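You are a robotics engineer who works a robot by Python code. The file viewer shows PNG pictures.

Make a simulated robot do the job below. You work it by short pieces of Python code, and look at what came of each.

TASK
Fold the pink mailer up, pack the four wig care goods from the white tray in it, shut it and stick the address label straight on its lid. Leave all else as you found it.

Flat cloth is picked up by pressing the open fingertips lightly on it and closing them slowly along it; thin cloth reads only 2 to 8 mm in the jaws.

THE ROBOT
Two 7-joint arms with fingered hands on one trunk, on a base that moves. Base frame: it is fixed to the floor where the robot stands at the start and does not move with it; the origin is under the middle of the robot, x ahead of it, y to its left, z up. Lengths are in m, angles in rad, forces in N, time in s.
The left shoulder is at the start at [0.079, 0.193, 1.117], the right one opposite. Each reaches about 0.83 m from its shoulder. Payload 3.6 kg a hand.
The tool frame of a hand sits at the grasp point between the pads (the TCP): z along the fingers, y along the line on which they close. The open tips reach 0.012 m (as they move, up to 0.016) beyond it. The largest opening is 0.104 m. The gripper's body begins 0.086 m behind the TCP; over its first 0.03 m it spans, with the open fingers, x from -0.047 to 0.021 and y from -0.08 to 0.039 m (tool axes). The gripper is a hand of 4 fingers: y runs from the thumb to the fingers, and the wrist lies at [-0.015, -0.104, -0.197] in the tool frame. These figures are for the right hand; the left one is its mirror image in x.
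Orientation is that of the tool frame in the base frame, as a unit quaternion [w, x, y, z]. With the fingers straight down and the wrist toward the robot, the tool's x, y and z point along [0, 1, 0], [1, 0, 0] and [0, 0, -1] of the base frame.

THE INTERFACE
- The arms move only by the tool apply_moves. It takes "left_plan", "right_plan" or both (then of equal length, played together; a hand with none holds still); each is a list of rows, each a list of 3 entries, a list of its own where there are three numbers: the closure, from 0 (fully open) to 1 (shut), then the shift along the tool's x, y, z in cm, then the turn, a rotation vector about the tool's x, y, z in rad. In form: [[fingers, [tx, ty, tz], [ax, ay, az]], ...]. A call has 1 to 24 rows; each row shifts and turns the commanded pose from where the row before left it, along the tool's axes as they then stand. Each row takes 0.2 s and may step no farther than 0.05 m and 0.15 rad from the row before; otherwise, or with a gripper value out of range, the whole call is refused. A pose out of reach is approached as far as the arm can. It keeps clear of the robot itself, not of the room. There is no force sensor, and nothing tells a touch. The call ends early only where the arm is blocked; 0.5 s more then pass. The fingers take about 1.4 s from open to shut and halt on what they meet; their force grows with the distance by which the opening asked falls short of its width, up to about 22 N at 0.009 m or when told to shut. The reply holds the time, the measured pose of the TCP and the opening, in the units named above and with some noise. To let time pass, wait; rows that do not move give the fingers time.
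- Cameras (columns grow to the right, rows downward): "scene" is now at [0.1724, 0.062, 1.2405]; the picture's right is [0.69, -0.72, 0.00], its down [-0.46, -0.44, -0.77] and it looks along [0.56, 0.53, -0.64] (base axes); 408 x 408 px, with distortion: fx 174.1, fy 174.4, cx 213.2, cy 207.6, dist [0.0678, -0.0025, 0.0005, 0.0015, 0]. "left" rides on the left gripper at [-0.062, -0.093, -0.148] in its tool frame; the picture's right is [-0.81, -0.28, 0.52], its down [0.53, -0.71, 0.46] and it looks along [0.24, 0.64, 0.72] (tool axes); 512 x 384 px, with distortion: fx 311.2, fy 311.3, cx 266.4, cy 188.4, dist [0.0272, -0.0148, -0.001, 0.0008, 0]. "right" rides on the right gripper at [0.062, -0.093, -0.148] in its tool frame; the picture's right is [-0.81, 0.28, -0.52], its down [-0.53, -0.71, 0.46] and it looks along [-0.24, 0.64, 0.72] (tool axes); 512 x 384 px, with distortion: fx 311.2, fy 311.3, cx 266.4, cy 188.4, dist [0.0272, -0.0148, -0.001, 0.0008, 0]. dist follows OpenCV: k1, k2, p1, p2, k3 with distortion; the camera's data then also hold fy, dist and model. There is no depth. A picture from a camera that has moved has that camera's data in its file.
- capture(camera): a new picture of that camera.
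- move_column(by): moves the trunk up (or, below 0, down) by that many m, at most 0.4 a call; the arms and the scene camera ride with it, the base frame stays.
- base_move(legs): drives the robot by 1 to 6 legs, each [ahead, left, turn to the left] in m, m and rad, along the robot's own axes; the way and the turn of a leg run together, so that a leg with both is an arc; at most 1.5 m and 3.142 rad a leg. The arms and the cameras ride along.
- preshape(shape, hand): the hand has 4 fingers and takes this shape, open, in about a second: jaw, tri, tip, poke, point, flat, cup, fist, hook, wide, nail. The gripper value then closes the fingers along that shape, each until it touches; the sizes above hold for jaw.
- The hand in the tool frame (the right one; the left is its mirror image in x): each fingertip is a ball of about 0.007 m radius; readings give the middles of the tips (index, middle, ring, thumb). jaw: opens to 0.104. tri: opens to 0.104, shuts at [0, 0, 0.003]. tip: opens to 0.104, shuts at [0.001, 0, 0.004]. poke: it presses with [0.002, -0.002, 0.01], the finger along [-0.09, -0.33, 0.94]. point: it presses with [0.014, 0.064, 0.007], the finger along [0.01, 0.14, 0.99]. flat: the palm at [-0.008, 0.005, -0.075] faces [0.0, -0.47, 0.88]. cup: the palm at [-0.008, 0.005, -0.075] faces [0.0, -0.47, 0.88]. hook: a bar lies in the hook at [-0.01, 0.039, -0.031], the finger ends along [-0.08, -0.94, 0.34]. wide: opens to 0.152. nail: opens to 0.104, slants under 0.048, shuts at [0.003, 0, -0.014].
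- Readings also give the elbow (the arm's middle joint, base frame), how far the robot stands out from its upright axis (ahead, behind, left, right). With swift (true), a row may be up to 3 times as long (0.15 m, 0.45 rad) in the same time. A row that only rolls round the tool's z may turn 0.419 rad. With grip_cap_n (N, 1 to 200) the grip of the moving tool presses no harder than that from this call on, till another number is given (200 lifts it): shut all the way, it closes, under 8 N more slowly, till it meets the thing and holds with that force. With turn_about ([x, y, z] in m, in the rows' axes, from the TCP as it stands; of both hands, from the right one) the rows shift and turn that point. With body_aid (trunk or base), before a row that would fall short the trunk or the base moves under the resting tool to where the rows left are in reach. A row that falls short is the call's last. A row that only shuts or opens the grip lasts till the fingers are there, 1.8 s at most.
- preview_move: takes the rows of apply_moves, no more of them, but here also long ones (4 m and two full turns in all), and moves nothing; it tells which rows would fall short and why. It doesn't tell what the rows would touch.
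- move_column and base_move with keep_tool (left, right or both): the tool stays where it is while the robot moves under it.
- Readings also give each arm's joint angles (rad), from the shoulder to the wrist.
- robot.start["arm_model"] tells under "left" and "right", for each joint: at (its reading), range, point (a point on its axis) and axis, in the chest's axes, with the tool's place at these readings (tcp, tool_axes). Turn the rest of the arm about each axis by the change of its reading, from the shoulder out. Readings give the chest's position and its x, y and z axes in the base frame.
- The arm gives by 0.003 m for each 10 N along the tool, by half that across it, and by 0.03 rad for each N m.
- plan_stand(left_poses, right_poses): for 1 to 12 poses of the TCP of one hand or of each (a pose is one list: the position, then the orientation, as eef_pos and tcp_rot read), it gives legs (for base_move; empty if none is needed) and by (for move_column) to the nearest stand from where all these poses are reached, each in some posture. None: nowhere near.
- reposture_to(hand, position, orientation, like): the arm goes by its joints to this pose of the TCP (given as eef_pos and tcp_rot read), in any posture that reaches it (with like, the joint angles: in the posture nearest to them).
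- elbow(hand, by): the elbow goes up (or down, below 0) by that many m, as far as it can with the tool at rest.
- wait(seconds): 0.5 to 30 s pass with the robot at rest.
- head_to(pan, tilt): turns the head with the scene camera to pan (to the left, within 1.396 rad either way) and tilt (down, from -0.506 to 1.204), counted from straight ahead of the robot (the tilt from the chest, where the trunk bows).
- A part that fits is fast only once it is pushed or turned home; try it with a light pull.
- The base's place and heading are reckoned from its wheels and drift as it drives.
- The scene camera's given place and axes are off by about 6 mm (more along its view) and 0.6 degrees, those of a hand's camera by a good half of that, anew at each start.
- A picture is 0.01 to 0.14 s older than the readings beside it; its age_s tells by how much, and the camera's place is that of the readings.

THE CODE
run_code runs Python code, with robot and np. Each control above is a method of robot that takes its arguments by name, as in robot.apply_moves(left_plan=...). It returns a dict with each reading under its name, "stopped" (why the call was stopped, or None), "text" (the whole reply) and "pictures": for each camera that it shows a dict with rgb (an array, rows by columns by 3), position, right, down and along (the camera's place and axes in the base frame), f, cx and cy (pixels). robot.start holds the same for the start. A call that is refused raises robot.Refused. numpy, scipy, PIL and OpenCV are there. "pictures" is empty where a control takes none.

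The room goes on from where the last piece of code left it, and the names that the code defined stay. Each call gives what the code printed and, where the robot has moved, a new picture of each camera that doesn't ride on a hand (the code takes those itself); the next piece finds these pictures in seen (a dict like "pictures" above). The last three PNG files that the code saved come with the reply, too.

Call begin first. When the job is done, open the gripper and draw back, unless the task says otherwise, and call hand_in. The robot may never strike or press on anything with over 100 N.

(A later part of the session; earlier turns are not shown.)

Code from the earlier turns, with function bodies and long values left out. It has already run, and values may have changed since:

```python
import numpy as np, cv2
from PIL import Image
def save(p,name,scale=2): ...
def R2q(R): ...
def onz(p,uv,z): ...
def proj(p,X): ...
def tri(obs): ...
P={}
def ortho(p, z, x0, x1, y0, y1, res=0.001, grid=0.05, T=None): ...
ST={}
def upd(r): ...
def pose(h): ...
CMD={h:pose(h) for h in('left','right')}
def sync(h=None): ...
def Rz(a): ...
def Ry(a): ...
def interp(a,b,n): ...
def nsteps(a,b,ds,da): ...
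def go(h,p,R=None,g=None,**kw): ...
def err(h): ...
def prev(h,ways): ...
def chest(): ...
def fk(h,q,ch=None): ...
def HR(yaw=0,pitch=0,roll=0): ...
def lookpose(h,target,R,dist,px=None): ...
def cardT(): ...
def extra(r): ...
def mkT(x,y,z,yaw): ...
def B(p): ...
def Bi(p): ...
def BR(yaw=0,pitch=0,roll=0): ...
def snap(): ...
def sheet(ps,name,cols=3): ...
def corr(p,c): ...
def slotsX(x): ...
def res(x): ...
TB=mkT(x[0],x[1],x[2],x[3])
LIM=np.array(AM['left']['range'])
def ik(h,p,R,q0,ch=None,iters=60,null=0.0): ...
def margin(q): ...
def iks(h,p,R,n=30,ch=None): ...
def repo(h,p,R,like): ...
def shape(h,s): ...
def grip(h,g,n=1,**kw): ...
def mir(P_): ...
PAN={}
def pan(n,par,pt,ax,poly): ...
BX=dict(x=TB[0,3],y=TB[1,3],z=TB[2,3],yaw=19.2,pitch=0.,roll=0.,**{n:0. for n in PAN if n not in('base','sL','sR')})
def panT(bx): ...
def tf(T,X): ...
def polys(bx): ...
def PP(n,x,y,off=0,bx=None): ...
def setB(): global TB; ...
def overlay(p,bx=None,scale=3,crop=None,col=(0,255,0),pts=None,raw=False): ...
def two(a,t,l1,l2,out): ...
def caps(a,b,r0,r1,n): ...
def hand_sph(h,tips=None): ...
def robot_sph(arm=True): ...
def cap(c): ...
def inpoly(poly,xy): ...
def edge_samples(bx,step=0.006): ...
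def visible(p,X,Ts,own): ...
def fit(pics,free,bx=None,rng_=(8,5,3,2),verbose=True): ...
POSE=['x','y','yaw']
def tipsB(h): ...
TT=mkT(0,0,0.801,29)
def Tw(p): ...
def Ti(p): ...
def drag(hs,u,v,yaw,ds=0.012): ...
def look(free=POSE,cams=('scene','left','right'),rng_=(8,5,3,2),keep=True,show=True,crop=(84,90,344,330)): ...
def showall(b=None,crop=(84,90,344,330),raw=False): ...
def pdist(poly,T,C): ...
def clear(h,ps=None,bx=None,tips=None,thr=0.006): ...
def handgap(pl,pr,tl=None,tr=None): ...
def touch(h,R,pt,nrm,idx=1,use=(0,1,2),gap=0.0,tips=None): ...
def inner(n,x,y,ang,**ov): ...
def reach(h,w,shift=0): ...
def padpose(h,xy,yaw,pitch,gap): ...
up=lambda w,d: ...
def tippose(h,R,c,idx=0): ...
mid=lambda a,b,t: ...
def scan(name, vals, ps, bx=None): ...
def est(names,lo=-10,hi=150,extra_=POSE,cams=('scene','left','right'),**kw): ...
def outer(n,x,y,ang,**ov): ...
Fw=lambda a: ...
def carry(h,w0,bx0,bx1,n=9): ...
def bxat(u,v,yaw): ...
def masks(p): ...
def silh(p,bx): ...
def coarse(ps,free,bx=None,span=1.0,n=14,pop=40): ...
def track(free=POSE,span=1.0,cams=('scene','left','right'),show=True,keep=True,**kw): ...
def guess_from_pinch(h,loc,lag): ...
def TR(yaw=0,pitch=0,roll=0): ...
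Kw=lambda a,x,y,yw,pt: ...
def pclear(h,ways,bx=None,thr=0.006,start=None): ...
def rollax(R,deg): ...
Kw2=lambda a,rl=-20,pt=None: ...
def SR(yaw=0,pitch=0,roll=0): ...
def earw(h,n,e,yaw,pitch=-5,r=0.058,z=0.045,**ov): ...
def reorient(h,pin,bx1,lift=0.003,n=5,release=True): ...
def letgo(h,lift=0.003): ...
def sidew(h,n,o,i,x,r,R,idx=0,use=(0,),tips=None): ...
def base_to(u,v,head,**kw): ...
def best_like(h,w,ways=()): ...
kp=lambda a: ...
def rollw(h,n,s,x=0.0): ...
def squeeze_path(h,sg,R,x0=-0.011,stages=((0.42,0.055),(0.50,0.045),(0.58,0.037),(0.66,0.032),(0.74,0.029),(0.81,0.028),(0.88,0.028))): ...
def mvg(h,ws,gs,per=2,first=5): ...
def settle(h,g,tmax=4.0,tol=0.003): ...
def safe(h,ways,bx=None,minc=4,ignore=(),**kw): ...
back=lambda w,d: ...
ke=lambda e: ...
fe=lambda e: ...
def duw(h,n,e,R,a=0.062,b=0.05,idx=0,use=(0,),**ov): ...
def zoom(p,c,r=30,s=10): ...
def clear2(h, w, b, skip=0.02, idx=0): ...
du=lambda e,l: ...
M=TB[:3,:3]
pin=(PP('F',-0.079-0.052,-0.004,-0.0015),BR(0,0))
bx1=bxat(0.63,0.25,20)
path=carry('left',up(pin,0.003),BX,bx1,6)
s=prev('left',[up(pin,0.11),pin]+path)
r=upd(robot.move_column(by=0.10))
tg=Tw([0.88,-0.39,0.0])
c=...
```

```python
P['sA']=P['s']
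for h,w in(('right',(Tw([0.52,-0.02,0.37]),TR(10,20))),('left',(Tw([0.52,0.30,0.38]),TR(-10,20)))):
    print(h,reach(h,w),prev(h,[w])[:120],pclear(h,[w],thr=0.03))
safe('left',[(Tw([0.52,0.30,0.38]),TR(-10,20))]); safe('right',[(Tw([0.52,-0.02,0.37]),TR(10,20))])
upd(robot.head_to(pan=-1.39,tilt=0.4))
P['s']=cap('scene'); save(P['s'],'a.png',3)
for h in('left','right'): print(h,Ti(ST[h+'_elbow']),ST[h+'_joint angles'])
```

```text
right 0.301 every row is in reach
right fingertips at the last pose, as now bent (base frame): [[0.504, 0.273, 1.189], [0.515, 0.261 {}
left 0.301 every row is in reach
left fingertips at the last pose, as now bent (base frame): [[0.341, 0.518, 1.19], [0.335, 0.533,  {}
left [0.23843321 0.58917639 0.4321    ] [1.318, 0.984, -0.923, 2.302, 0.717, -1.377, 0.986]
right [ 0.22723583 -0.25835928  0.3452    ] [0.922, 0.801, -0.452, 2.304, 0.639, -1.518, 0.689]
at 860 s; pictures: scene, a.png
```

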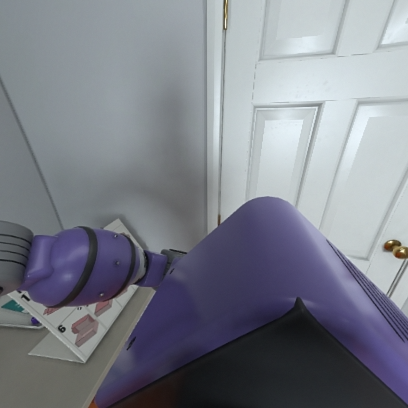

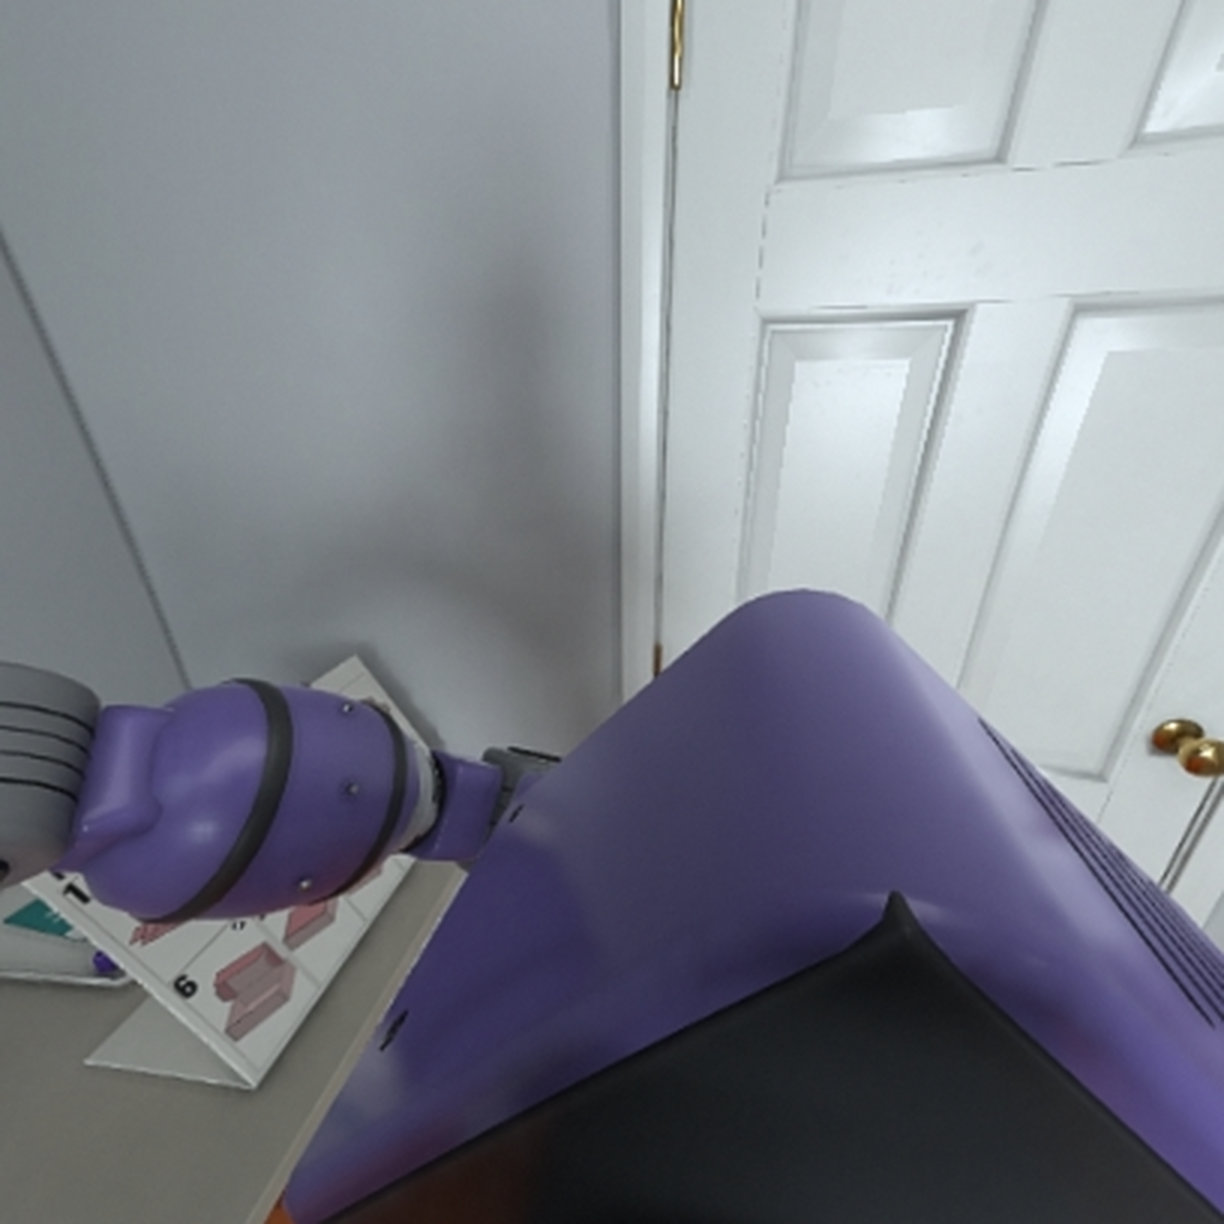

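```python
upd(robot.head_to(pan=-0.2,tilt=0.7))
base_to(0.17,-0.01,12)
for c in('scene','left','right'): P[c[0]]=cap(c)
save(P['s'],'a.png',3); Image.fromarray(np.hstack([cv2.resize(P[k]['rgb'],None,fx=1.6,fy=1.6,interpolation=cv2.INTER_CUBIC) for k in 'lr'])).save('b.png')
for h in('left','right'): print(h,Ti(CMD[h][0]),Ti(ST[h+'_elbow']))
```

```text
None [] [ 0.16929899 -0.00397633  0.        ] 12.433184154338864
left [ 6.69294598e-01 -6.63671436e-04  3.82300000e-01] [0.48655515 0.35777079 0.4331    ]
right [ 0.57785897 -0.30773556  0.3703    ] [ 0.23360717 -0.45168775  0.3456    ]
at 865 s; pictures: scene, a.png, b.png
```

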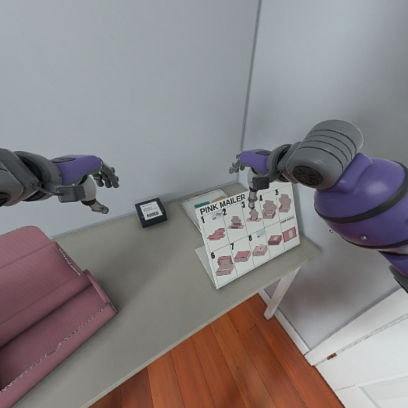

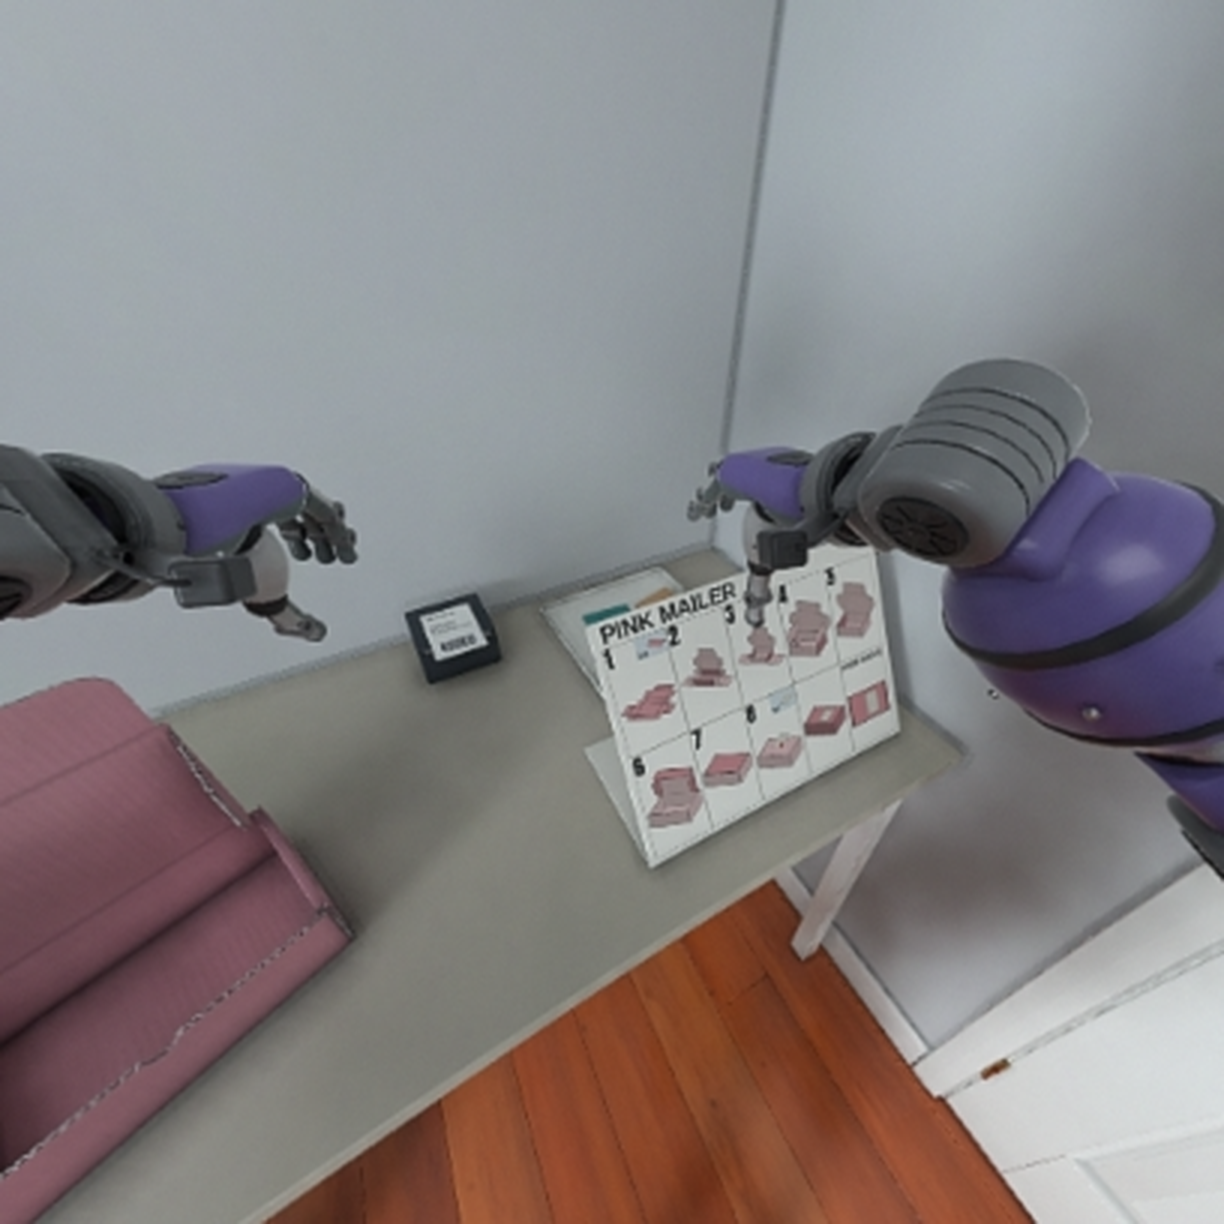

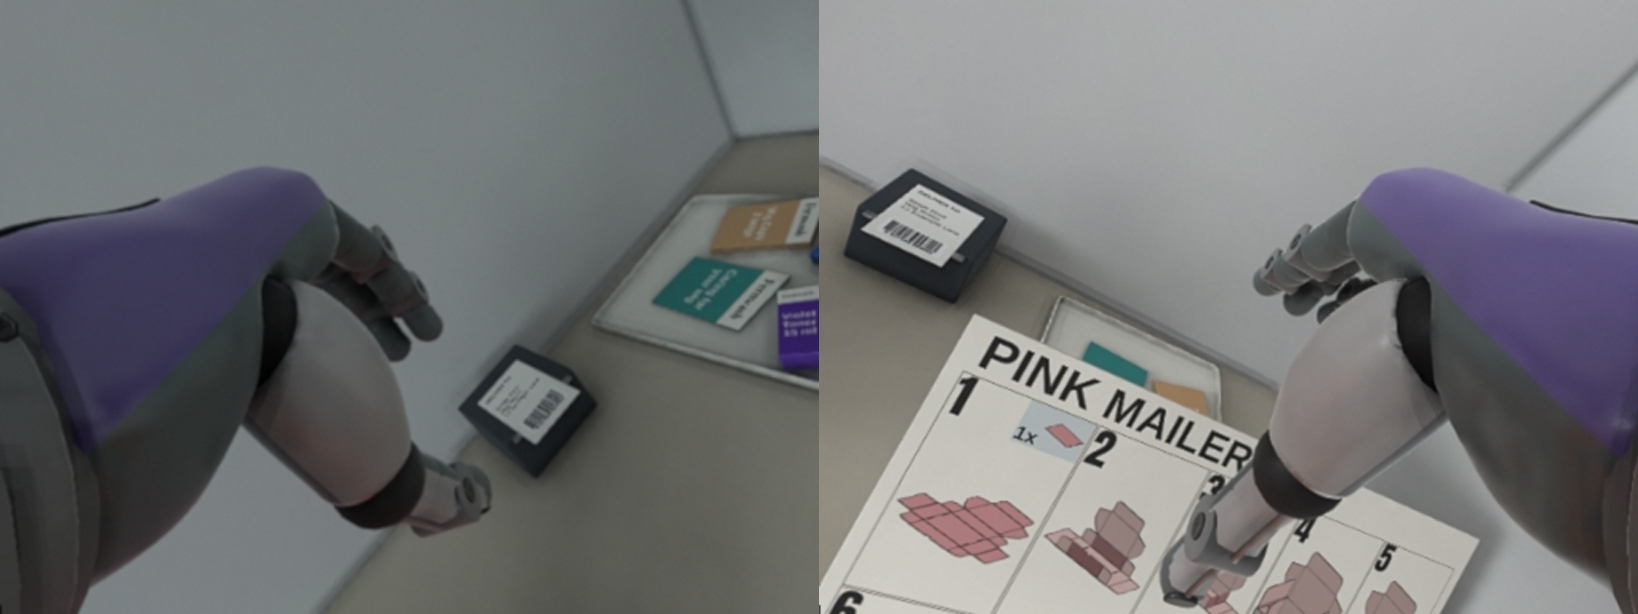

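```python
f3=lambda x,y:((x+0.5)/3-0.5,(y+0.5)/3-0.5)
f16=lambda x,y:((x+0.5)/1.6-0.5,(y+0.5)/1.6-0.5)
TL,r=tri([(P['s'],f3(584,612)),(P['sA'],f3(682,624)),(P['r'],f16(975-819,313))]); print('TL',Ti(TL),r)
TRc,r=tri([(P['sA'],f3(906,567)),(P['r'],f16(1480-819,541))]); print('TR',Ti(TRc),r)
print(Ti(onz(P['s'],[f3(650,866)],0.80)[0]),Ti(onz(P['s'],[f3(901,733)],0.80)[0]),Ti(onz(P['s'],[f3(585,748)],0.80)[0]),'table corner',Ti(onz(P['s'],[f3(968,757)],0.80)[0]))
print(LIM)
```

```text
TL [ 0.66922415 -0.20749208  0.26936665] [array([0.4, 3.1]), array([-0.1, -1.2]), array([ 4. , -4.5])]
TR [ 0.69960439 -0.66980481  0.23934057] [array([ 0.2, -0.2]), array([-0.9,  0.1])]
[ 5.21844781e-01 -2.07177476e-01  2.00000000e-04] [ 5.19849322e-01 -6.25702561e-01  2.00000000e-04] [ 7.11909116e-01 -2.06398988e-01  2.00000000e-04] table corner [ 4.49625368e-01 -6.72659388e-01  2.00000000e-04]
[[-1.15192  2.96706]
 [-0.40143  2.56563]
 [-2.56563  2.56563]
 [ 0.03491  2.51327]
 [-2.86234  2.86234]
 [-2.00713  2.00713]
 [-3.00197  3.00197]]
at 865 s; pictures: none, as the robot has not moved
```

```python
CARD=dict(u0=0.518,u1=0.668,z=0.268,v0=-0.635,v1=-0.203,ub=0.715)
def obst(C,r,bx=None):
    # C world points, r radii -> dict of least clearances
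    Ct=(C-TT[:3,3])@TT[:3,:3]; o={}; c=CARD
    a=np.array([c['u0'],0]); b=np.array([c['u1'],c['z']]); Q=Ct[:,[0,2]]; t=np.clip((Q-a)@(b-a)/((b-a)@(b-a)),0,1); d2=np.linalg.norm(Q-a-t[:,None]*(b-a),axis=1)
    dv=np.maximum(0,np.maximum(c['v0']-Ct[:,1],Ct[:,1]-c['v1'])); o['card']=np.hypot(d2,dv)-r
    for n,lo,hi in(('prop',[0.58,-0.46,0],[c['ub'],-0.38,0.13]),('table',[0.435,-0.68,-0.025],[1.05,0.508,0]),('wallB',[1.055,-1,-1],[1.3,2,2]),('wallR',[-2,-1,-1],[1.3,-0.685,2]),('dark',[0.93,-0.155,0],[1.045,-0.025,0.06])):
        o[n]=np.linalg.norm(np.maximum(0,np.maximum(lo-Ct,Ct-hi)),axis=1)-r
    o['box']=np.min([pdist(PAN[n]['poly'],T,C) for n,T in panT(bx or BX).items() if n[1:2]!='e'],axis=0)-r
    return o
def arm_sph(pts):
    sh,el,wr=pts[1],pts[3],pts[5]; S=[]
    for t in np.linspace(0,1,8): S.append([*(sh+(el-sh)*t),0.06])
    for t,r in zip(np.linspace(0,1,10),(0.055,0.05,0.045,0.05,0.06,0.064,0.06,0.05,0.042,0.045)): S.append([*(el+(wr-el)*t),r])
    return np.array(S)
def allclear(h,w,q=None,ch=None,thr=0.03,bx=None):
    S,nm=hand_sph(h); C=S[:,:3]@w[1].T+w[0]; r=S[:,3]; nm=list(nm)
    if q is not None:
        A=arm_sph(fk(h,q,ch)[2]); C=np.vstack([C,A[:,:3]]); r=np.r_[r,A[:,3]]; nm+=['upper']*8+['fore']*10
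    return {n:(nm[d.argmin()],int(round(d.min()*1000))) for n,d in obst(C,r,bx).items() if d.min()<thr}
def pall(h,ways,thr=0.03,q0=None,start=None,ch=None):
    q=np.array(ST[h+'_joint angles'] if q0 is None else q0); cur=start or CMD[h]; out={}; mm=9
    for k,w in enumerate(ways):
        for x in interp(cur,w,nsteps(cur,w,0.02,0.12)):
            q,e,_=ik(h,*x,q,ch,iters=10); mm=min(mm,margin(q))
            if e>0.004: out['ikfail']=(k,round(float(e),3))
            for n,(part,d) in allclear(h,x,q,ch,thr).items():
                if n not in out or d<out[n][1]: out[n]=(part,d,k)
        cur=w
    return out,round(float(mm),2),np.round(q,2)
wr=(Tw([0.44,-0.42,0.30]),TR(-15,10)); print(reach('right',wr),pall('right',[wr],0.06),prev('right',[wr])[:150])
for w in((Tw([0.74,-0.10,0.33]),TR(-55,0)),(Tw([0.76,-0.18,0.36]),TR(-50,-15))):
    print(reach('left',w),pall('left',[w],0.06),prev('left',[w])[:150],handgap(w,wr))
```

```text
0.266 ({}, 0.08, array([-0.11,  1.15,  0.43,  2.43,  0.89, -1.26,  0.63])) every row is in reach
right fingertips at the last pose, as now bent (base frame): [[0.642, -0.135, 1.108], [0.647, -0.151, 1.107], [0.651, -0.167, 1.
0.484 ({}, 0.3, array([ 1.51,  0.55, -1.07,  1.47,  1.21, -1.26,  0.15])) every row is in reach
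left fingertips at the last pose, as now bent (base frame): [[0.722, 0.252, 1.126], [0.73, 0.267, 1.127], [0.738, 0.281, 1.13],  ('cam', 'cam', 342)
0.587 ({}, 0.3, array([ 1.76,  0.02, -1.11,  0.65,  1.19, -1.46, -0.01])) every row is in reach
left fingertips at the last pose, as now bent (base frame): [[0.778, 0.195, 1.147], [0.784, 0.211, 1.148], [0.792, 0.225, 1.151] ('cam', 'palm', 313)
at 865 s; pictures: scene
```

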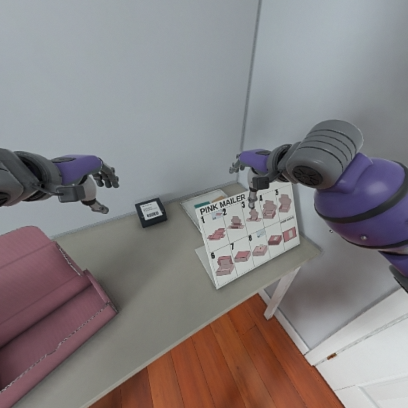

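```python
go('right',*wr)
V=[]
for w in((Tw([0.76,-0.10,0.25]),TR(-55,5)),(Tw([0.80,-0.20,0.30]),TR(-58,-8))):
    print(reach('left',w),pall('left',[w],0.06)); safe('left',[w]); upd(robot.wait(seconds=0.5)); V.append(cap('left'))
save(V[0],'a.png'); save(V[1],'b.png')
```

```text
0.493 ({}, 0.28, array([ 1.36,  0.58, -1.12,  1.43,  1.15, -1.  ,  0.09]))
0.609 ({'ikfail': (0, 0.007)}, 0.05, array([ 1.76, -0.19, -1.09,  0.09,  1.32, -1.15, -0.5 ]))
Traceback (most recent call last):
  File "code145", line 4, in <module>
    print(reach('left',w),pall('left',[w],0.06)); safe('left',[w]); upd(robot.wait(seconds=0.5)); V.append(cap('left'))
                                                  ~~~~^^^^^^^^^^^^
  File "code90", line 5, in safe
    if c or not s.startswith('every'): raise RuntimeError('%s not safe: %s %s'%(h,c,s.split('\n')[0]))
                                       ^^^^^^^^^^^^^^^^^^^^^^^^^^^^^^^^^^^^^^^^^^^^^^^^^^^^^^^^^^^^^^^
RuntimeError: left not safe: {} left hand would fall short: row 1 (row 1: the arm is stretched; short by 0.004 m and 0.0 rad; the last pose is in reach with the trunk moved by -0.05 m; with body_aid the robot looks for a place from which the rows are in reach)
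at 869 s; pictures: scene
```

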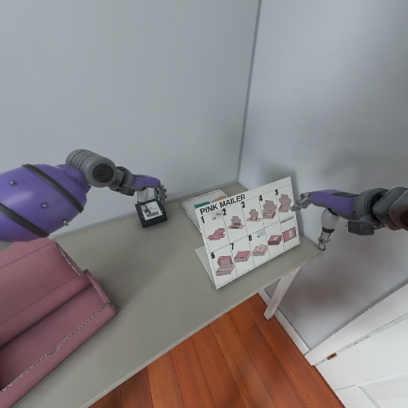

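```python
w=(Tw([0.77,-0.20,0.33]),TR(-55,-4)); print(reach('left',w),pall('left',[w],0.06)); safe('left',[w]); upd(robot.wait(seconds=0.5)); V.append(cap('left'))
save(V[0],'a.png'); save(V[1],'b.png')
Image.fromarray(np.hstack([ortho(v,0.005,0.70,1.07,-0.60,-0.2,res=0.0005,T=TT) for v in V])).save('c.png')
```

```text
0.568 ({}, 0.54, array([ 1.65,  0.14, -1.13,  0.88,  1.2 , -1.24,  0.  ]))
at 871 s; pictures: scene, a.png, b.png, c.png
```

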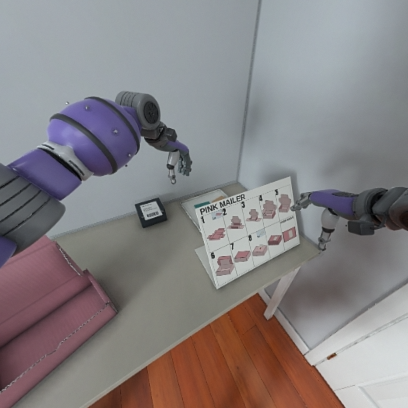

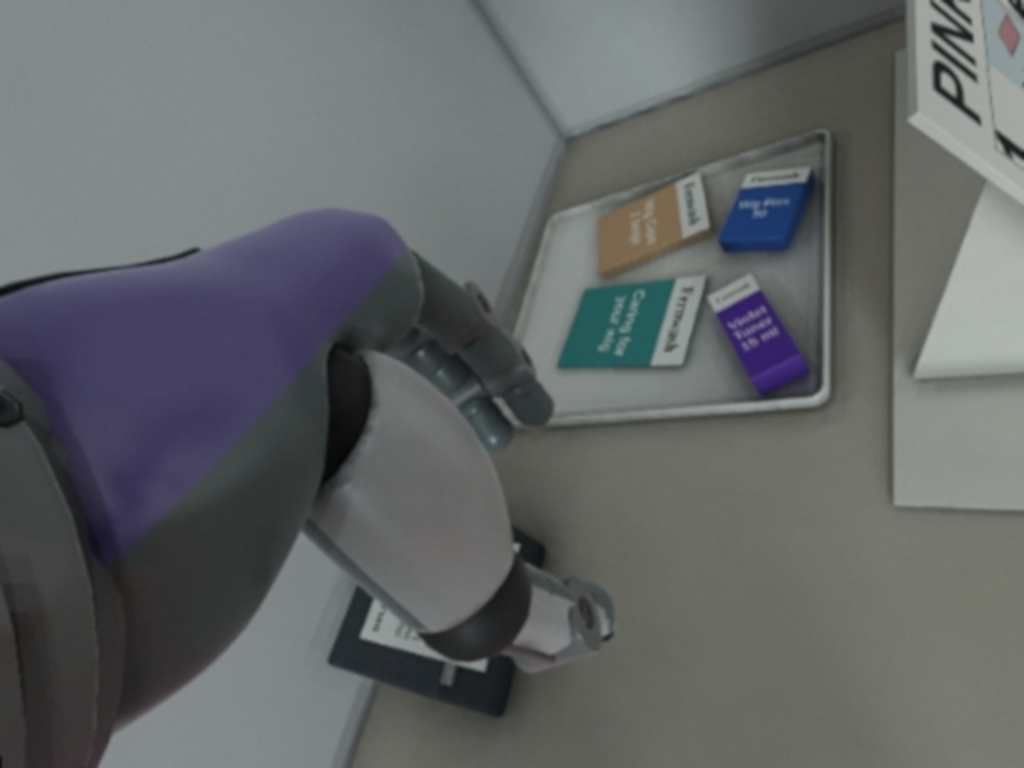

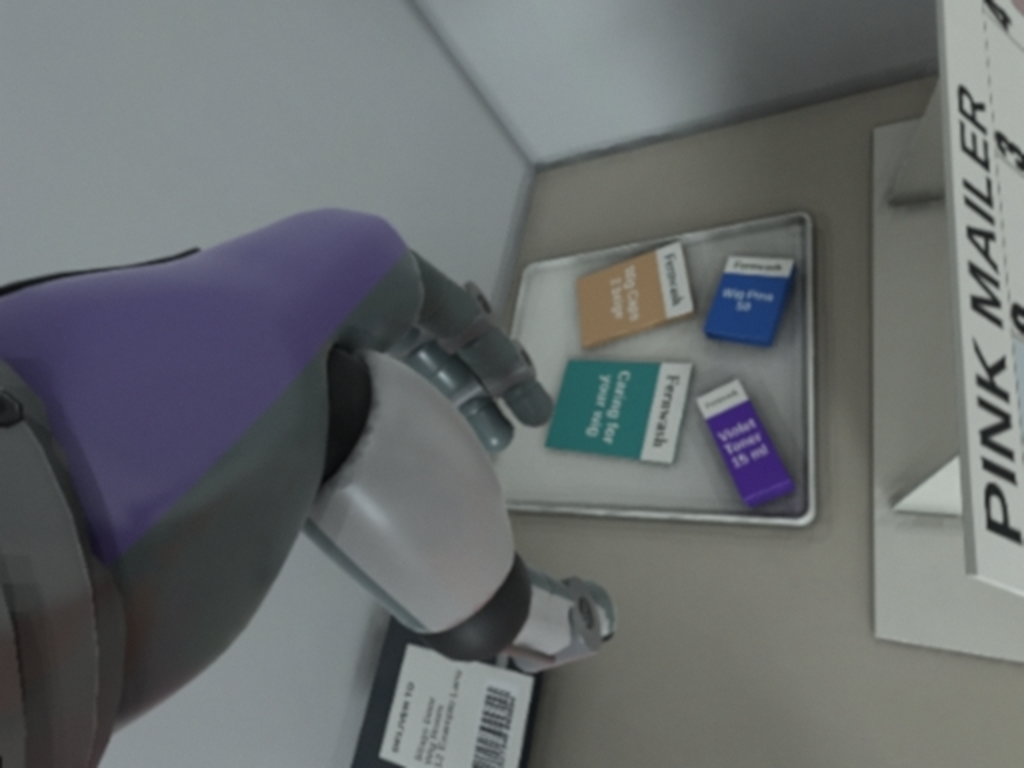

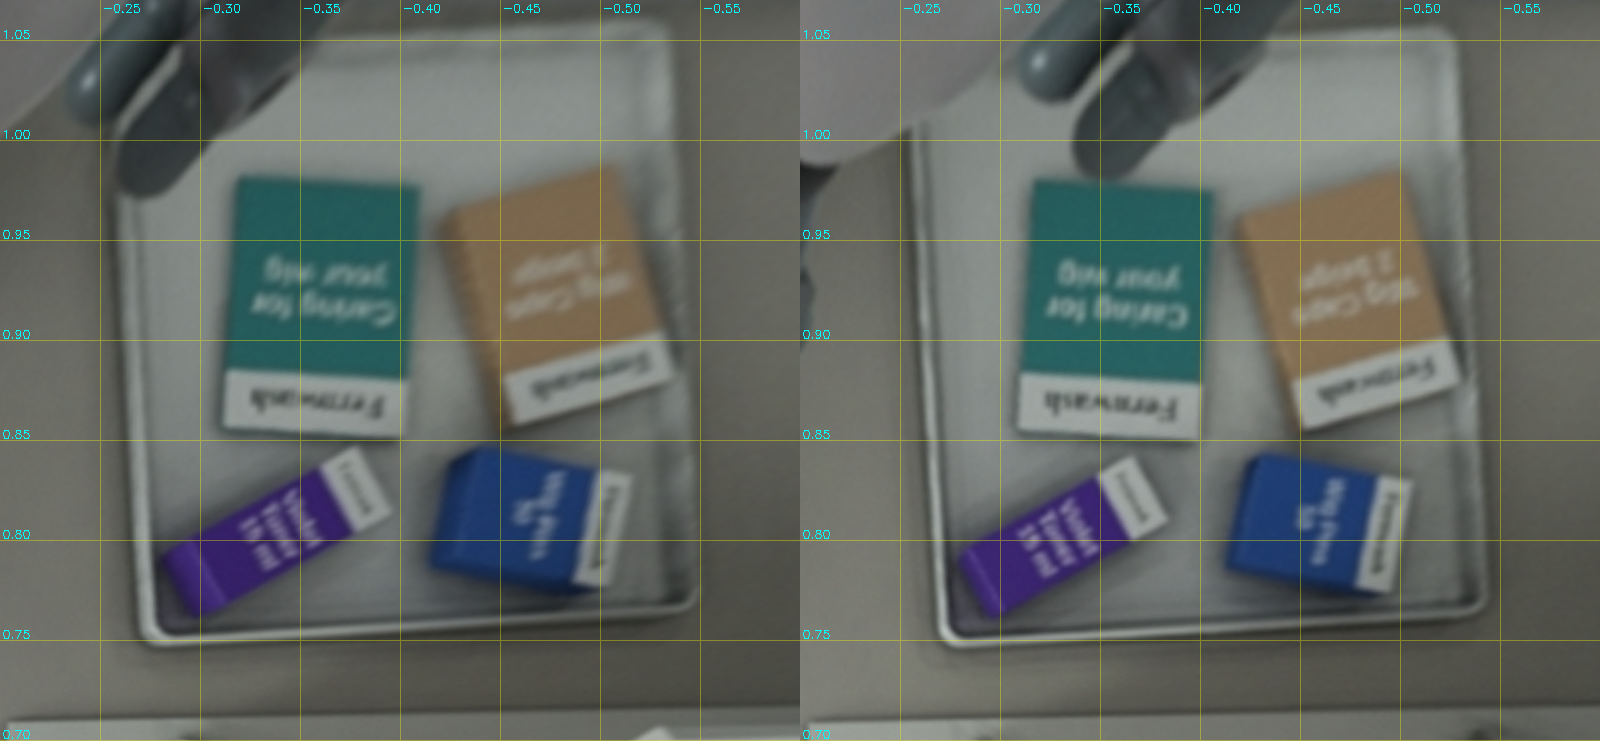

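```python
f2=lambda x,y:((x+0.5)/2-0.5,(y+0.5)/2-0.5)
cor={'book':[((584,290),(568,360)),((707,277),(692,364)),((683,364),(672,462)),((558,366),(545,446))],
'caps':[((598,219),(577,279)),((699,174),(680,243)),((711,227),(693,310)),((600,270),(583,347))],
'pins':[((747,173),(730,256)),((811,167),(795,259)),((787,238),(771,338)),((720,239),(706,330))],
'toner':[((708,296),(697,398)),((750,275),(738,379)),((803,358),(792,480)),((754,380),(745,498))]}
for n,cs in cor.items():
    X=np.array([Ti(tri([(V[0],f2(*a)),(V[1],f2(*b))])[0]) for a,b in cs]); print(n,np.round(X,3).tolist(),'sides',np.round(np.linalg.norm((X-np.roll(X,1,0))[:,:2],axis=1),3),'c',np.round(X.mean(0),3))
for a,b in(((828,131),(806,214)),((826,402),(812,522)),((549,217),(526,267))): print('rim',np.round(Ti(tri([(V[0],f2(*a)),(V[1],f2(*b))])[0]),3))
print('base plate',np.round(Ti(tri([(V[0],f2(894,505)),(V[1],f2(874,637))])[0]),3),'cardTL',np.round(Ti(tri([(V[0],f2(910,120)),(V[1],f2(969,574))])[0]),3))
print('corner',np.round(Ti(tri([(V[0],f2(567,140)),(V[1],f2(536,168))])[0]),3))
Image.fromarray(np.hstack([zoom(V[0],(340,140),80,5),zoom(V[1],(335,185),80,5)])).save('a.png')
```

```text
book [[0.972, -0.403, 0.011], [0.849, -0.398, 0.007], [0.853, -0.308, 0.01], [0.975, -0.315, 0.012]] sides [0.088 0.123 0.09  0.122] c [ 0.912 -0.356  0.01 ]
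caps [[0.977, -0.492, 0.016], [0.874, -0.52, 0.016], [0.851, -0.446, 0.016], [0.946, -0.407, 0.029]] sides [0.09  0.107 0.077 0.103] c [ 0.912 -0.466  0.019]
pins [[0.822, -0.491, 0.026], [0.77, -0.483, 0.022], [0.783, -0.413, 0.019], [0.835, -0.42, 0.025]] sides [0.072 0.052 0.072 0.052] c [ 0.802 -0.452  0.023]
toner [[0.832, -0.356, 0.031], [0.803, -0.373, 0.028], [0.76, -0.296, 0.024], [0.79, -0.28, 0.025]] sides [0.087 0.034 0.088 0.034] c [ 0.796 -0.326  0.027]
rim [ 0.765 -0.536  0.01 ]
rim [ 0.748 -0.272  0.006]
rim [ 1.046 -0.514  0.017]
base plate [ 0.709 -0.204  0.003] cardTL [ 0.667 -0.206  0.264]
corner [ 1.08e+00 -6.71e-01  1.00e-03]
at 871 s; pictures: a.png
```

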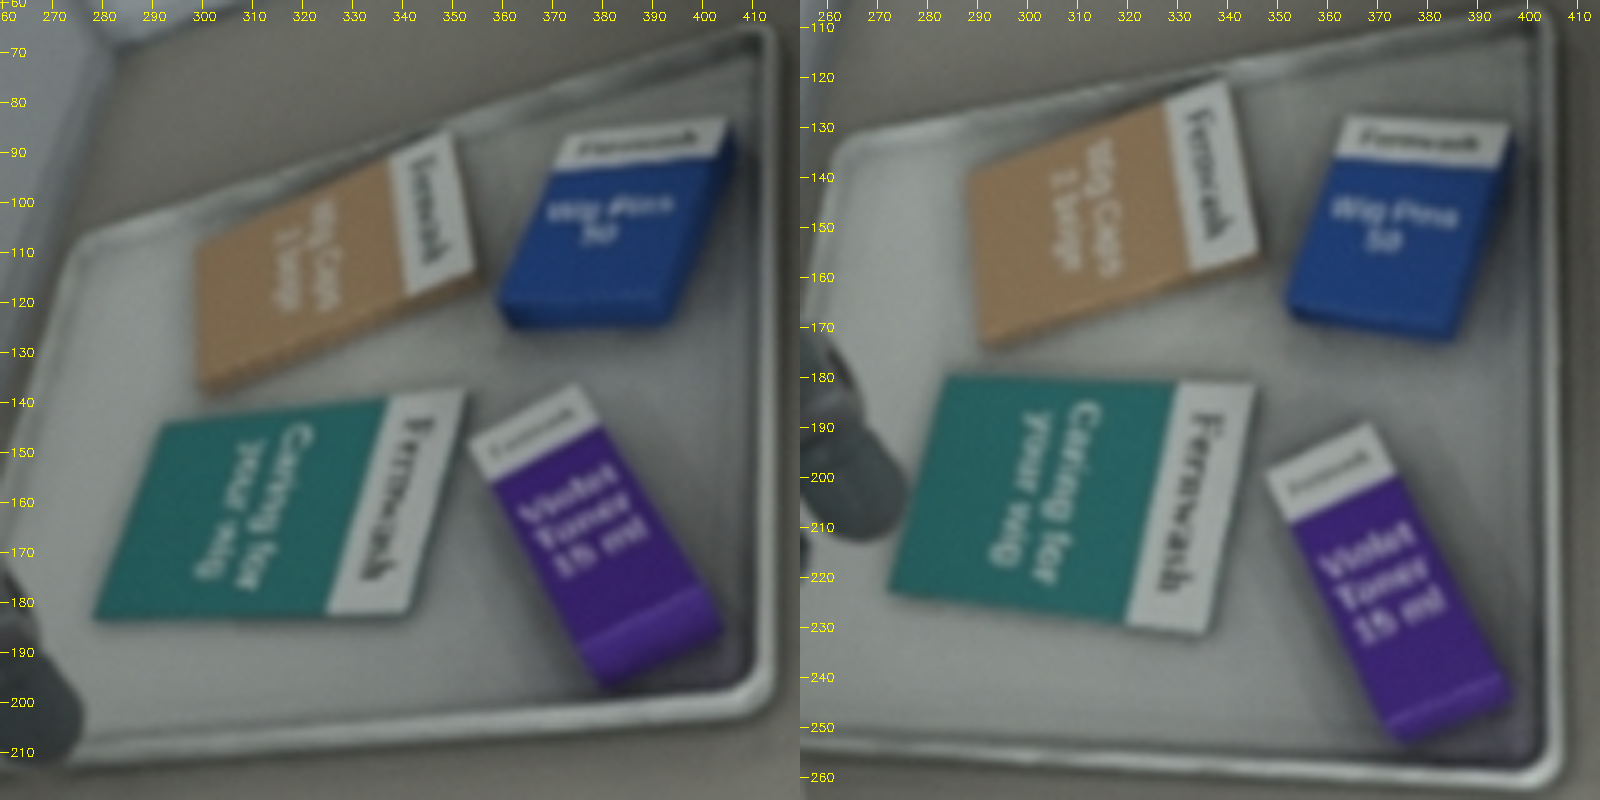

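```python
def chest_at(u,v,hd,zc):
    bow=np.interp(zc,[1.129,1.196,1.302],[31.6,26.5,11.1]); fx=np.interp(zc,[1.129,1.196,1.302],[0.0618,0.050,0.0])
    Rb=Rz(29+hd); return Tw([u,v,0])*[1,1,0]+Rb@[fx,0,0]+[0,0,zc],Rb@Ry(bow)
c,Rc=chest(); x,y,th=ST['robot x, y, heading']; print(Rz(-np.degrees(th))@(c-[x,y,0]),np.round(Rz(-np.degrees(th))@Rc,2),np.round(Ry(11),2))
G={'book':(Tw([0.897,-0.355,0.012]),TR(-93,0)),'caps':(Tw([0.915,-0.465,0.012]),TR(-74,0)),'pins':(Tw([0.802,-0.452,0.015]),TR(-100,0)),'toner':(Tw([0.796,-0.326,0.02]),TR(-62,0))}
CARD.update(u0=0.518,u1=0.668)
res=[]
for zc in(1.15,1.2,1.27):
 for hd in(-30,-45,-60,-75):
  for u in(0.22,0.26,0.30):
   for v in(0.03,-0.03,-0.09):
    ch=chest_at(u,v,hd,zc); ok=True; cl=999; mg=9; rr=0
    for n,w in G.items():
        q,e,pts=ik('left',*w,[1.65,0.3,-1.13,1.0,1.2,-1.0,0.0],ch,iters=40)
        if e>0.002: ok=False;break
        rr=max(rr,np.linalg.norm(pts[5]-pts[1]))
        A=arm_sph(pts); o=obst(A[:,:3],A[:,3]); cl=min(cl,min(int(d.min()*1000) for d in o.values())); mg=min(mg,margin(q))
    if ok: res.append((cl,round(float(mg),2),round(float(rr),3),zc,hd,u,v))
for r in sorted(res,key=lambda r:-r[0])[:25]: print(r)
print(robot.plan_stand(left_poses=[[*map(float,w[0]),*map(float,R2q(w[1]))] for w in G.values()])['text'])
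```

```text
[ 5.47484531e-04 -3.09034961e-03  1.30140000e+00] [[ 0.98  0.    0.19]
 [-0.    1.   -0.  ]
 [-0.19  0.    0.98]] [[ 0.98  0.    0.19]
 [ 0.    1.    0.  ]
 [-0.19  0.    0.98]]
(60, 0.47, 0.552, 1.15, -60, 0.3, -0.03)
(60, 0.33, 0.515, 1.15, -60, 0.3, -0.09)
(60, 0.48, 0.555, 1.15, -75, 0.3, 0.03)
(60, 0.59, 0.575, 1.2, -60, 0.3, -0.03)
(60, 0.6, 0.577, 1.2, -75, 0.3, 0.03)
(59, 0.34, 0.517, 1.15, -75, 0.3, -0.03)
(58, 0.45, 0.538, 1.2, -60, 0.3, -0.09)
(58, 0.46, 0.54, 1.2, -75, 0.3, -0.03)
(54, 0.35, 0.507, 1.2, -75, 0.3, -0.09)
(53, 0.5, 0.558, 1.15, -45, 0.3, -0.09)
(53, 0.56, 0.559, 1.27, -75, 0.3, -0.09)
(51, 0.52, 0.593, 1.15, -60, 0.3, 0.03)
(49, 0.47, 0.549, 1.15, -75, 0.26, -0.03)
(49, 0.24, 0.484, 1.15, -75, 0.3, -0.09)
(47, 0.54, 0.592, 1.27, -75, 0.3, -0.03)
(46, 0.46, 0.546, 1.15, -60, 0.26, -0.09)
(45, 0.47, 0.539, 1.2, -75, 0.26, -0.09)
(43, 0.62, 0.581, 1.2, -45, 0.3, -0.09)
(40, 0.58, 0.57, 1.2, -75, 0.26, -0.03)
(39, 0.6, 0.581, 1.15, -60, 0.26, -0.03)
(38, 0.61, 0.584, 1.15, -75, 0.26, 0.03)
(38, 0.37, 0.517, 1.15, -75, 0.26, -0.09)
(33, 0.58, 0.569, 1.2, -60, 0.26, -0.09)
(32, 0.51, 0.594, 1.27, -60, 0.3, -0.09)
(30, 0.43, 0.597, 1.15, -45, 0.3, -0.03)
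legs: [[0.3, -0.225, 0.0]]
by: -0.1
at 871 s; pictures: scene
```

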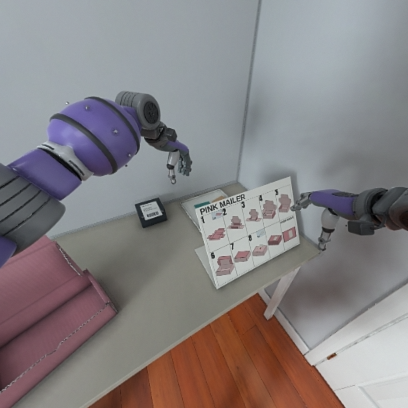

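```python
def RB(p):
    x,y,th=ST['robot x, y, heading']; return np.array([x,y,0])+Rz(np.degrees(th))@np.array(p,float)
def RBi(p):
    x,y,th=ST['robot x, y, heading']; return Rz(-np.degrees(th))@(np.array(p)-[x,y,0])
def RR(yaw=0,pitch=0,roll=0): return Rz(np.degrees(ST['robot x, y, heading'][2]))@HR(yaw,pitch,roll)
tg=RB([-0.03,0.1,0.78])
for yw,pt in((-90,0),(-70,10),(-100,15),(-60,-10),(-110,-10)):
  for dist in(0.45,0.55):
    R=RR(yw,pt); p,c,dw=lookpose('left',tg,R,dist,px=(400,150)); w=(p,R)
    print(yw,pt,dist,np.round(RBi(p),2),np.round(RBi(c),2),np.round(Ti(p),2),reach('left',w),allclear('left',w,thr=0.05))
```

```text
-90 0 0.45 [0.1  0.26 1.  ] [0.04 0.35 1.15] [0.34 0.22 0.2 ] 0.224 {}
-90 0 0.55 [0.12 0.32 1.08] [0.06 0.41 1.23] [0.37 0.26 0.28] 0.257 {}
-70 10 0.45 [0.03 0.33 0.97] [-0.07  0.42  1.1 ] [0.29 0.3  0.17] 0.314 {}
-70 10 0.55 [0.02 0.4  1.04] [-0.08  0.49  1.17] [0.3  0.37 0.24] 0.355 {}
-100 15 0.45 [0.14 0.28 0.95] [0.1  0.42 1.07] [0.38 0.23 0.15] 0.342 {}
-100 15 0.55 [0.17 0.36 1.01] [0.13 0.49 1.13] [0.43 0.29 0.21] 0.383 {}
-60 -10 0.45 [0.03 0.27 1.02] [-0.06  0.3   1.18] [0.27 0.25 0.22] 0.16 {}
-60 -10 0.55 [0.02 0.31 1.11] [-0.07  0.34  1.27] [0.28 0.29 0.31] 0.193 {}
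-110 -10 0.45 [0.14 0.17 1.02] [0.1  0.25 1.18] [0.35 0.12 0.22] 0.169 {}
-110 -10 0.55 [0.16 0.2  1.11] [0.13 0.28 1.27] [0.38 0.14 0.31] 0.195 {}
at 871 s; pictures: none, as the robot has not moved
```

```python
w1=(RB([0.28,-0.34,1.02]),RR(45,8)); w2=(RB([0.10,-0.34,0.94]),RR(80,10))
print([reach('right',w) for w in(w1,w2)],pall('right',[w1,w2],0.1),prev('right',[w1,w2])[:200])
safe('right',[w1,w2]); upd(robot.wait(seconds=0.5)); P['r']=cap('right'); print(ST['right_joint angles'],ST['stands out'])
im=cv2.resize(P['r']['rgb'],None,fx=2,fy=2,interpolation=cv2.INTER_CUBIC)
for z in(0.6,0.7,0.8,0.9,1.0):
    uv=proj(P['r'],[RB([x,-0.12,z]) for x in np.arange(-0.3,0.31,0.1)])*2
    for k,u in enumerate(uv): cv2.circle(im,(int(u[0]),int(u[1])),6 if k==3 else 3,(255,255,0) if z==0.8 else (0,255,0),-1)
Image.fromarray(im).save('a.png')
```

```text
[0.32, 0.342] ({}, 0.1, array([-0.82,  0.58,  0.84,  2.13,  1.8 , -1.58, -1.66])) every row is in reach
right fingertips at the last pose, as now bent (base frame): [[0.311, -0.175, 0.948], [0.328, -0.173, 0.947], [0.345, -0.172, 0.952], [0.322, -0.291, 0.929]]
[-0.803, 0.567, 0.852, 2.128, 1.787, -1.609, -1.66] [0.704, 0.26, 0.286, 0.546]
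at 875 s; pictures: scene, a.png
```

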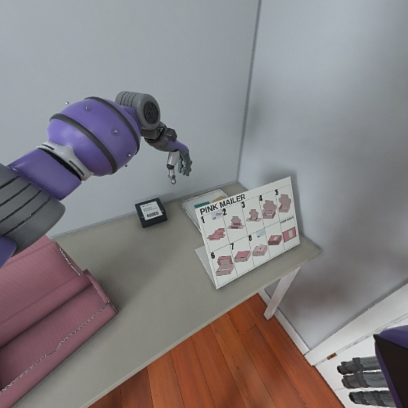

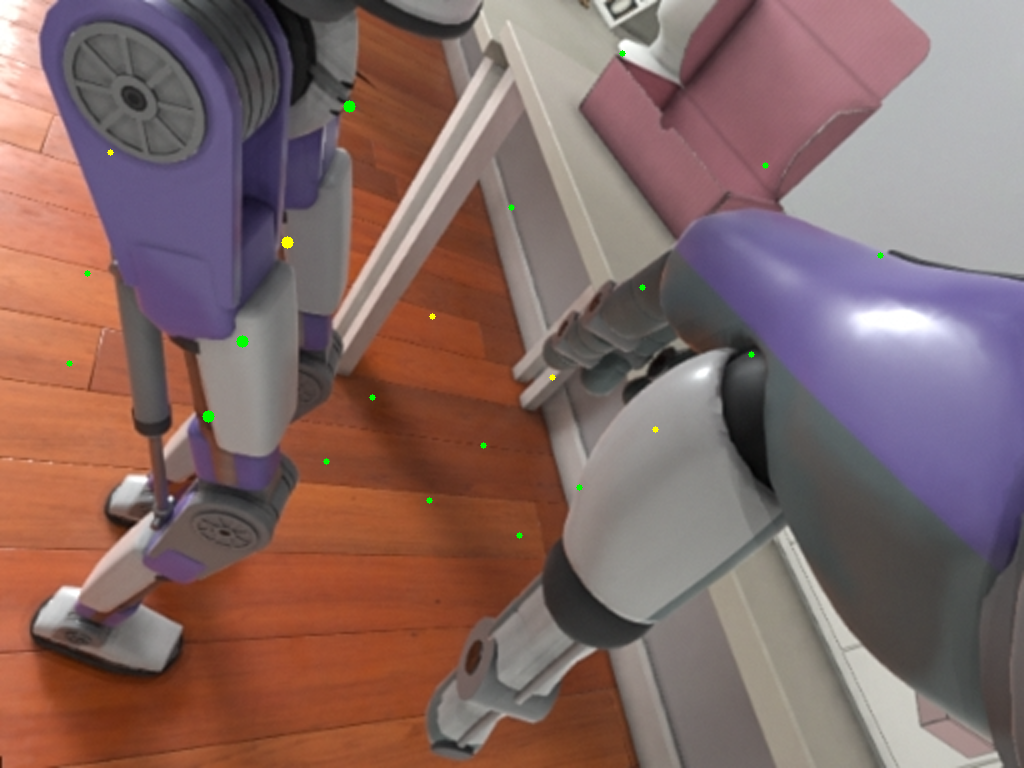

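```python
def sweep(legs_abs,thr=0.06):
    # legs_abs: list of (u,v,table_heading); arms ride along with fixed joints
    x,y,th=ST['robot x, y, heading']; T0=mkT(x,y,0,np.degrees(th)); cur=np.array([*Ti([x,y,0])[:2],np.degrees(th)-29]); out={}
    Cs={}
    for h in('left','right'):
        S,nm=hand_sph(h); p,R=pose(h); A=arm_sph(fk(h,ST[h+'_joint angles'])[2])
        Cs[h]=(np.vstack([S[:,:3]@R.T+p,A[:,:3]]),np.r_[S[:,3],A[:,3]],list(nm)+['upper']*8+['fore']*10)
    for L in legs_abs:
        L=np.array(L,float)
        for t in np.linspace(0,1,14):
            s=cur+(L-cur)*t; c=Tw([s[0],s[1],0]); D=mkT(c[0],c[1],0,29+s[2])@np.linalg.inv(T0)
            for h,(C,r,nm) in Cs.items():
                for n,d in obst(C@D[:3,:3].T+D[:3,3],r).items():
                    k=h[0]+':'+n
                    if d.min()<thr and (k not in out or d.min()*1000<out[k][1]): out[k]=(nm[d.argmin()],int(d.min()*1000))
        cur=L
    return out
def drive(legs_abs,minc=35):
    c=sweep(legs_abs)
    if any(v[1]<minc for v in c.values()): raise RuntimeError('sweep '+str(c))
    x,y,th=ST['robot x, y, heading']; legs=[]
    for u,v,hd in legs_abs:
        tg=Rz(29)@[u,v,0]; d=Rz(-np.degrees(th))@(tg-[x,y,0]); dth=np.radians(29+hd)-th
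        if np.hypot(d[0],d[1])>0.004: legs.append([float(d[0]),float(d[1]),0.0]); x,y=tg[:2]
        if abs(dth)>0.01: legs.append([0.0,0.0,float(dth)]); th+=dth
    r=upd(robot.base_move(legs=legs)); sync(); print(c,r['stopped'],extra(r),np.round(Rz(-29)@[*ST['robot x, y, heading'][:2],0],3),round(np.degrees(ST['robot x, y, heading'][2])-29,1))
w=(RB([0.52,0.33,1.30]),RR(-15,10)); print(reach('left',w),np.round(Ti(w[0]),2),pall('left',[up(CMD['left'],0.08),w],0.08))
safe('left',[up(CMD['left'],0.08),w])
r=upd(robot.move_column(by=-0.105)); sync(); print(r['stopped'],extra(r),ST['chest position'],Ti(CMD['left'][0]),Ti(ST['left_elbow']),Ti(CMD['right'][0]))
print(sweep([(0.20,-0.06,-17),(0.20,-0.06,-62),(0.28,-0.06,-62)],0.1))
```

```text
0.454 [0.76 0.16 0.5 ] ({}, 0.48, array([ 1.64,  1.12, -0.79,  1.63,  1.38, -1.43,  0.18]))
None [] [0.2013, 0.0859, 1.1893] [0.76118502 0.16552357 0.3971    ] [0.5134735  0.37394894 0.3483    ] [ 0.16708211 -0.35821627  0.0359    ]
{'l:box': ('upper', 27), 'r:wallR': ('fore', 96)}
at 880 s; pictures: scene
```

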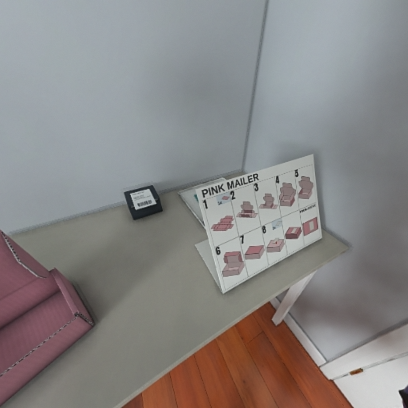

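```python
r=upd(robot.elbow(hand='left',by=0.07)); print(r['stopped'],extra(r),Ti(ST['left_elbow']),ST['left_joint angles'],err('left'))
drive([(0.17,-0.07,-17),(0.17,-0.07,-62),(0.24,-0.06,-62)])
upd(robot.head_to(pan=0.55,tilt=1.1)); P['s']=cap('scene'); save(P['s'],'a.png',3)
P['r']=cap('right'); P['l']=cap('left'); save(P['r'],'b.png'); save(P['l'],'c.png')
print(Ti(CMD['left'][0]),Ti(ST['left_elbow']),Ti(CMD['right'][0]))
```

```text
None [] [0.47198281 0.41192554 0.4119    ] [2.15, 1.307, -1.086, 1.805, 1.536, -1.347, 0.258] (array([ 1.1,  0.2, -0.7]), array([-0. , -0.2,  0. ]))
{} None [] [ 0.241 -0.065  0.   ] -63.2
[ 0.77353111 -0.37572367  0.3956    ] [0.75448198 0.00368146 0.4116    ] [-0.01496956 -0.30360923  0.0361    ]
at 888 s; pictures: scene, a.png, b.png, c.png
```

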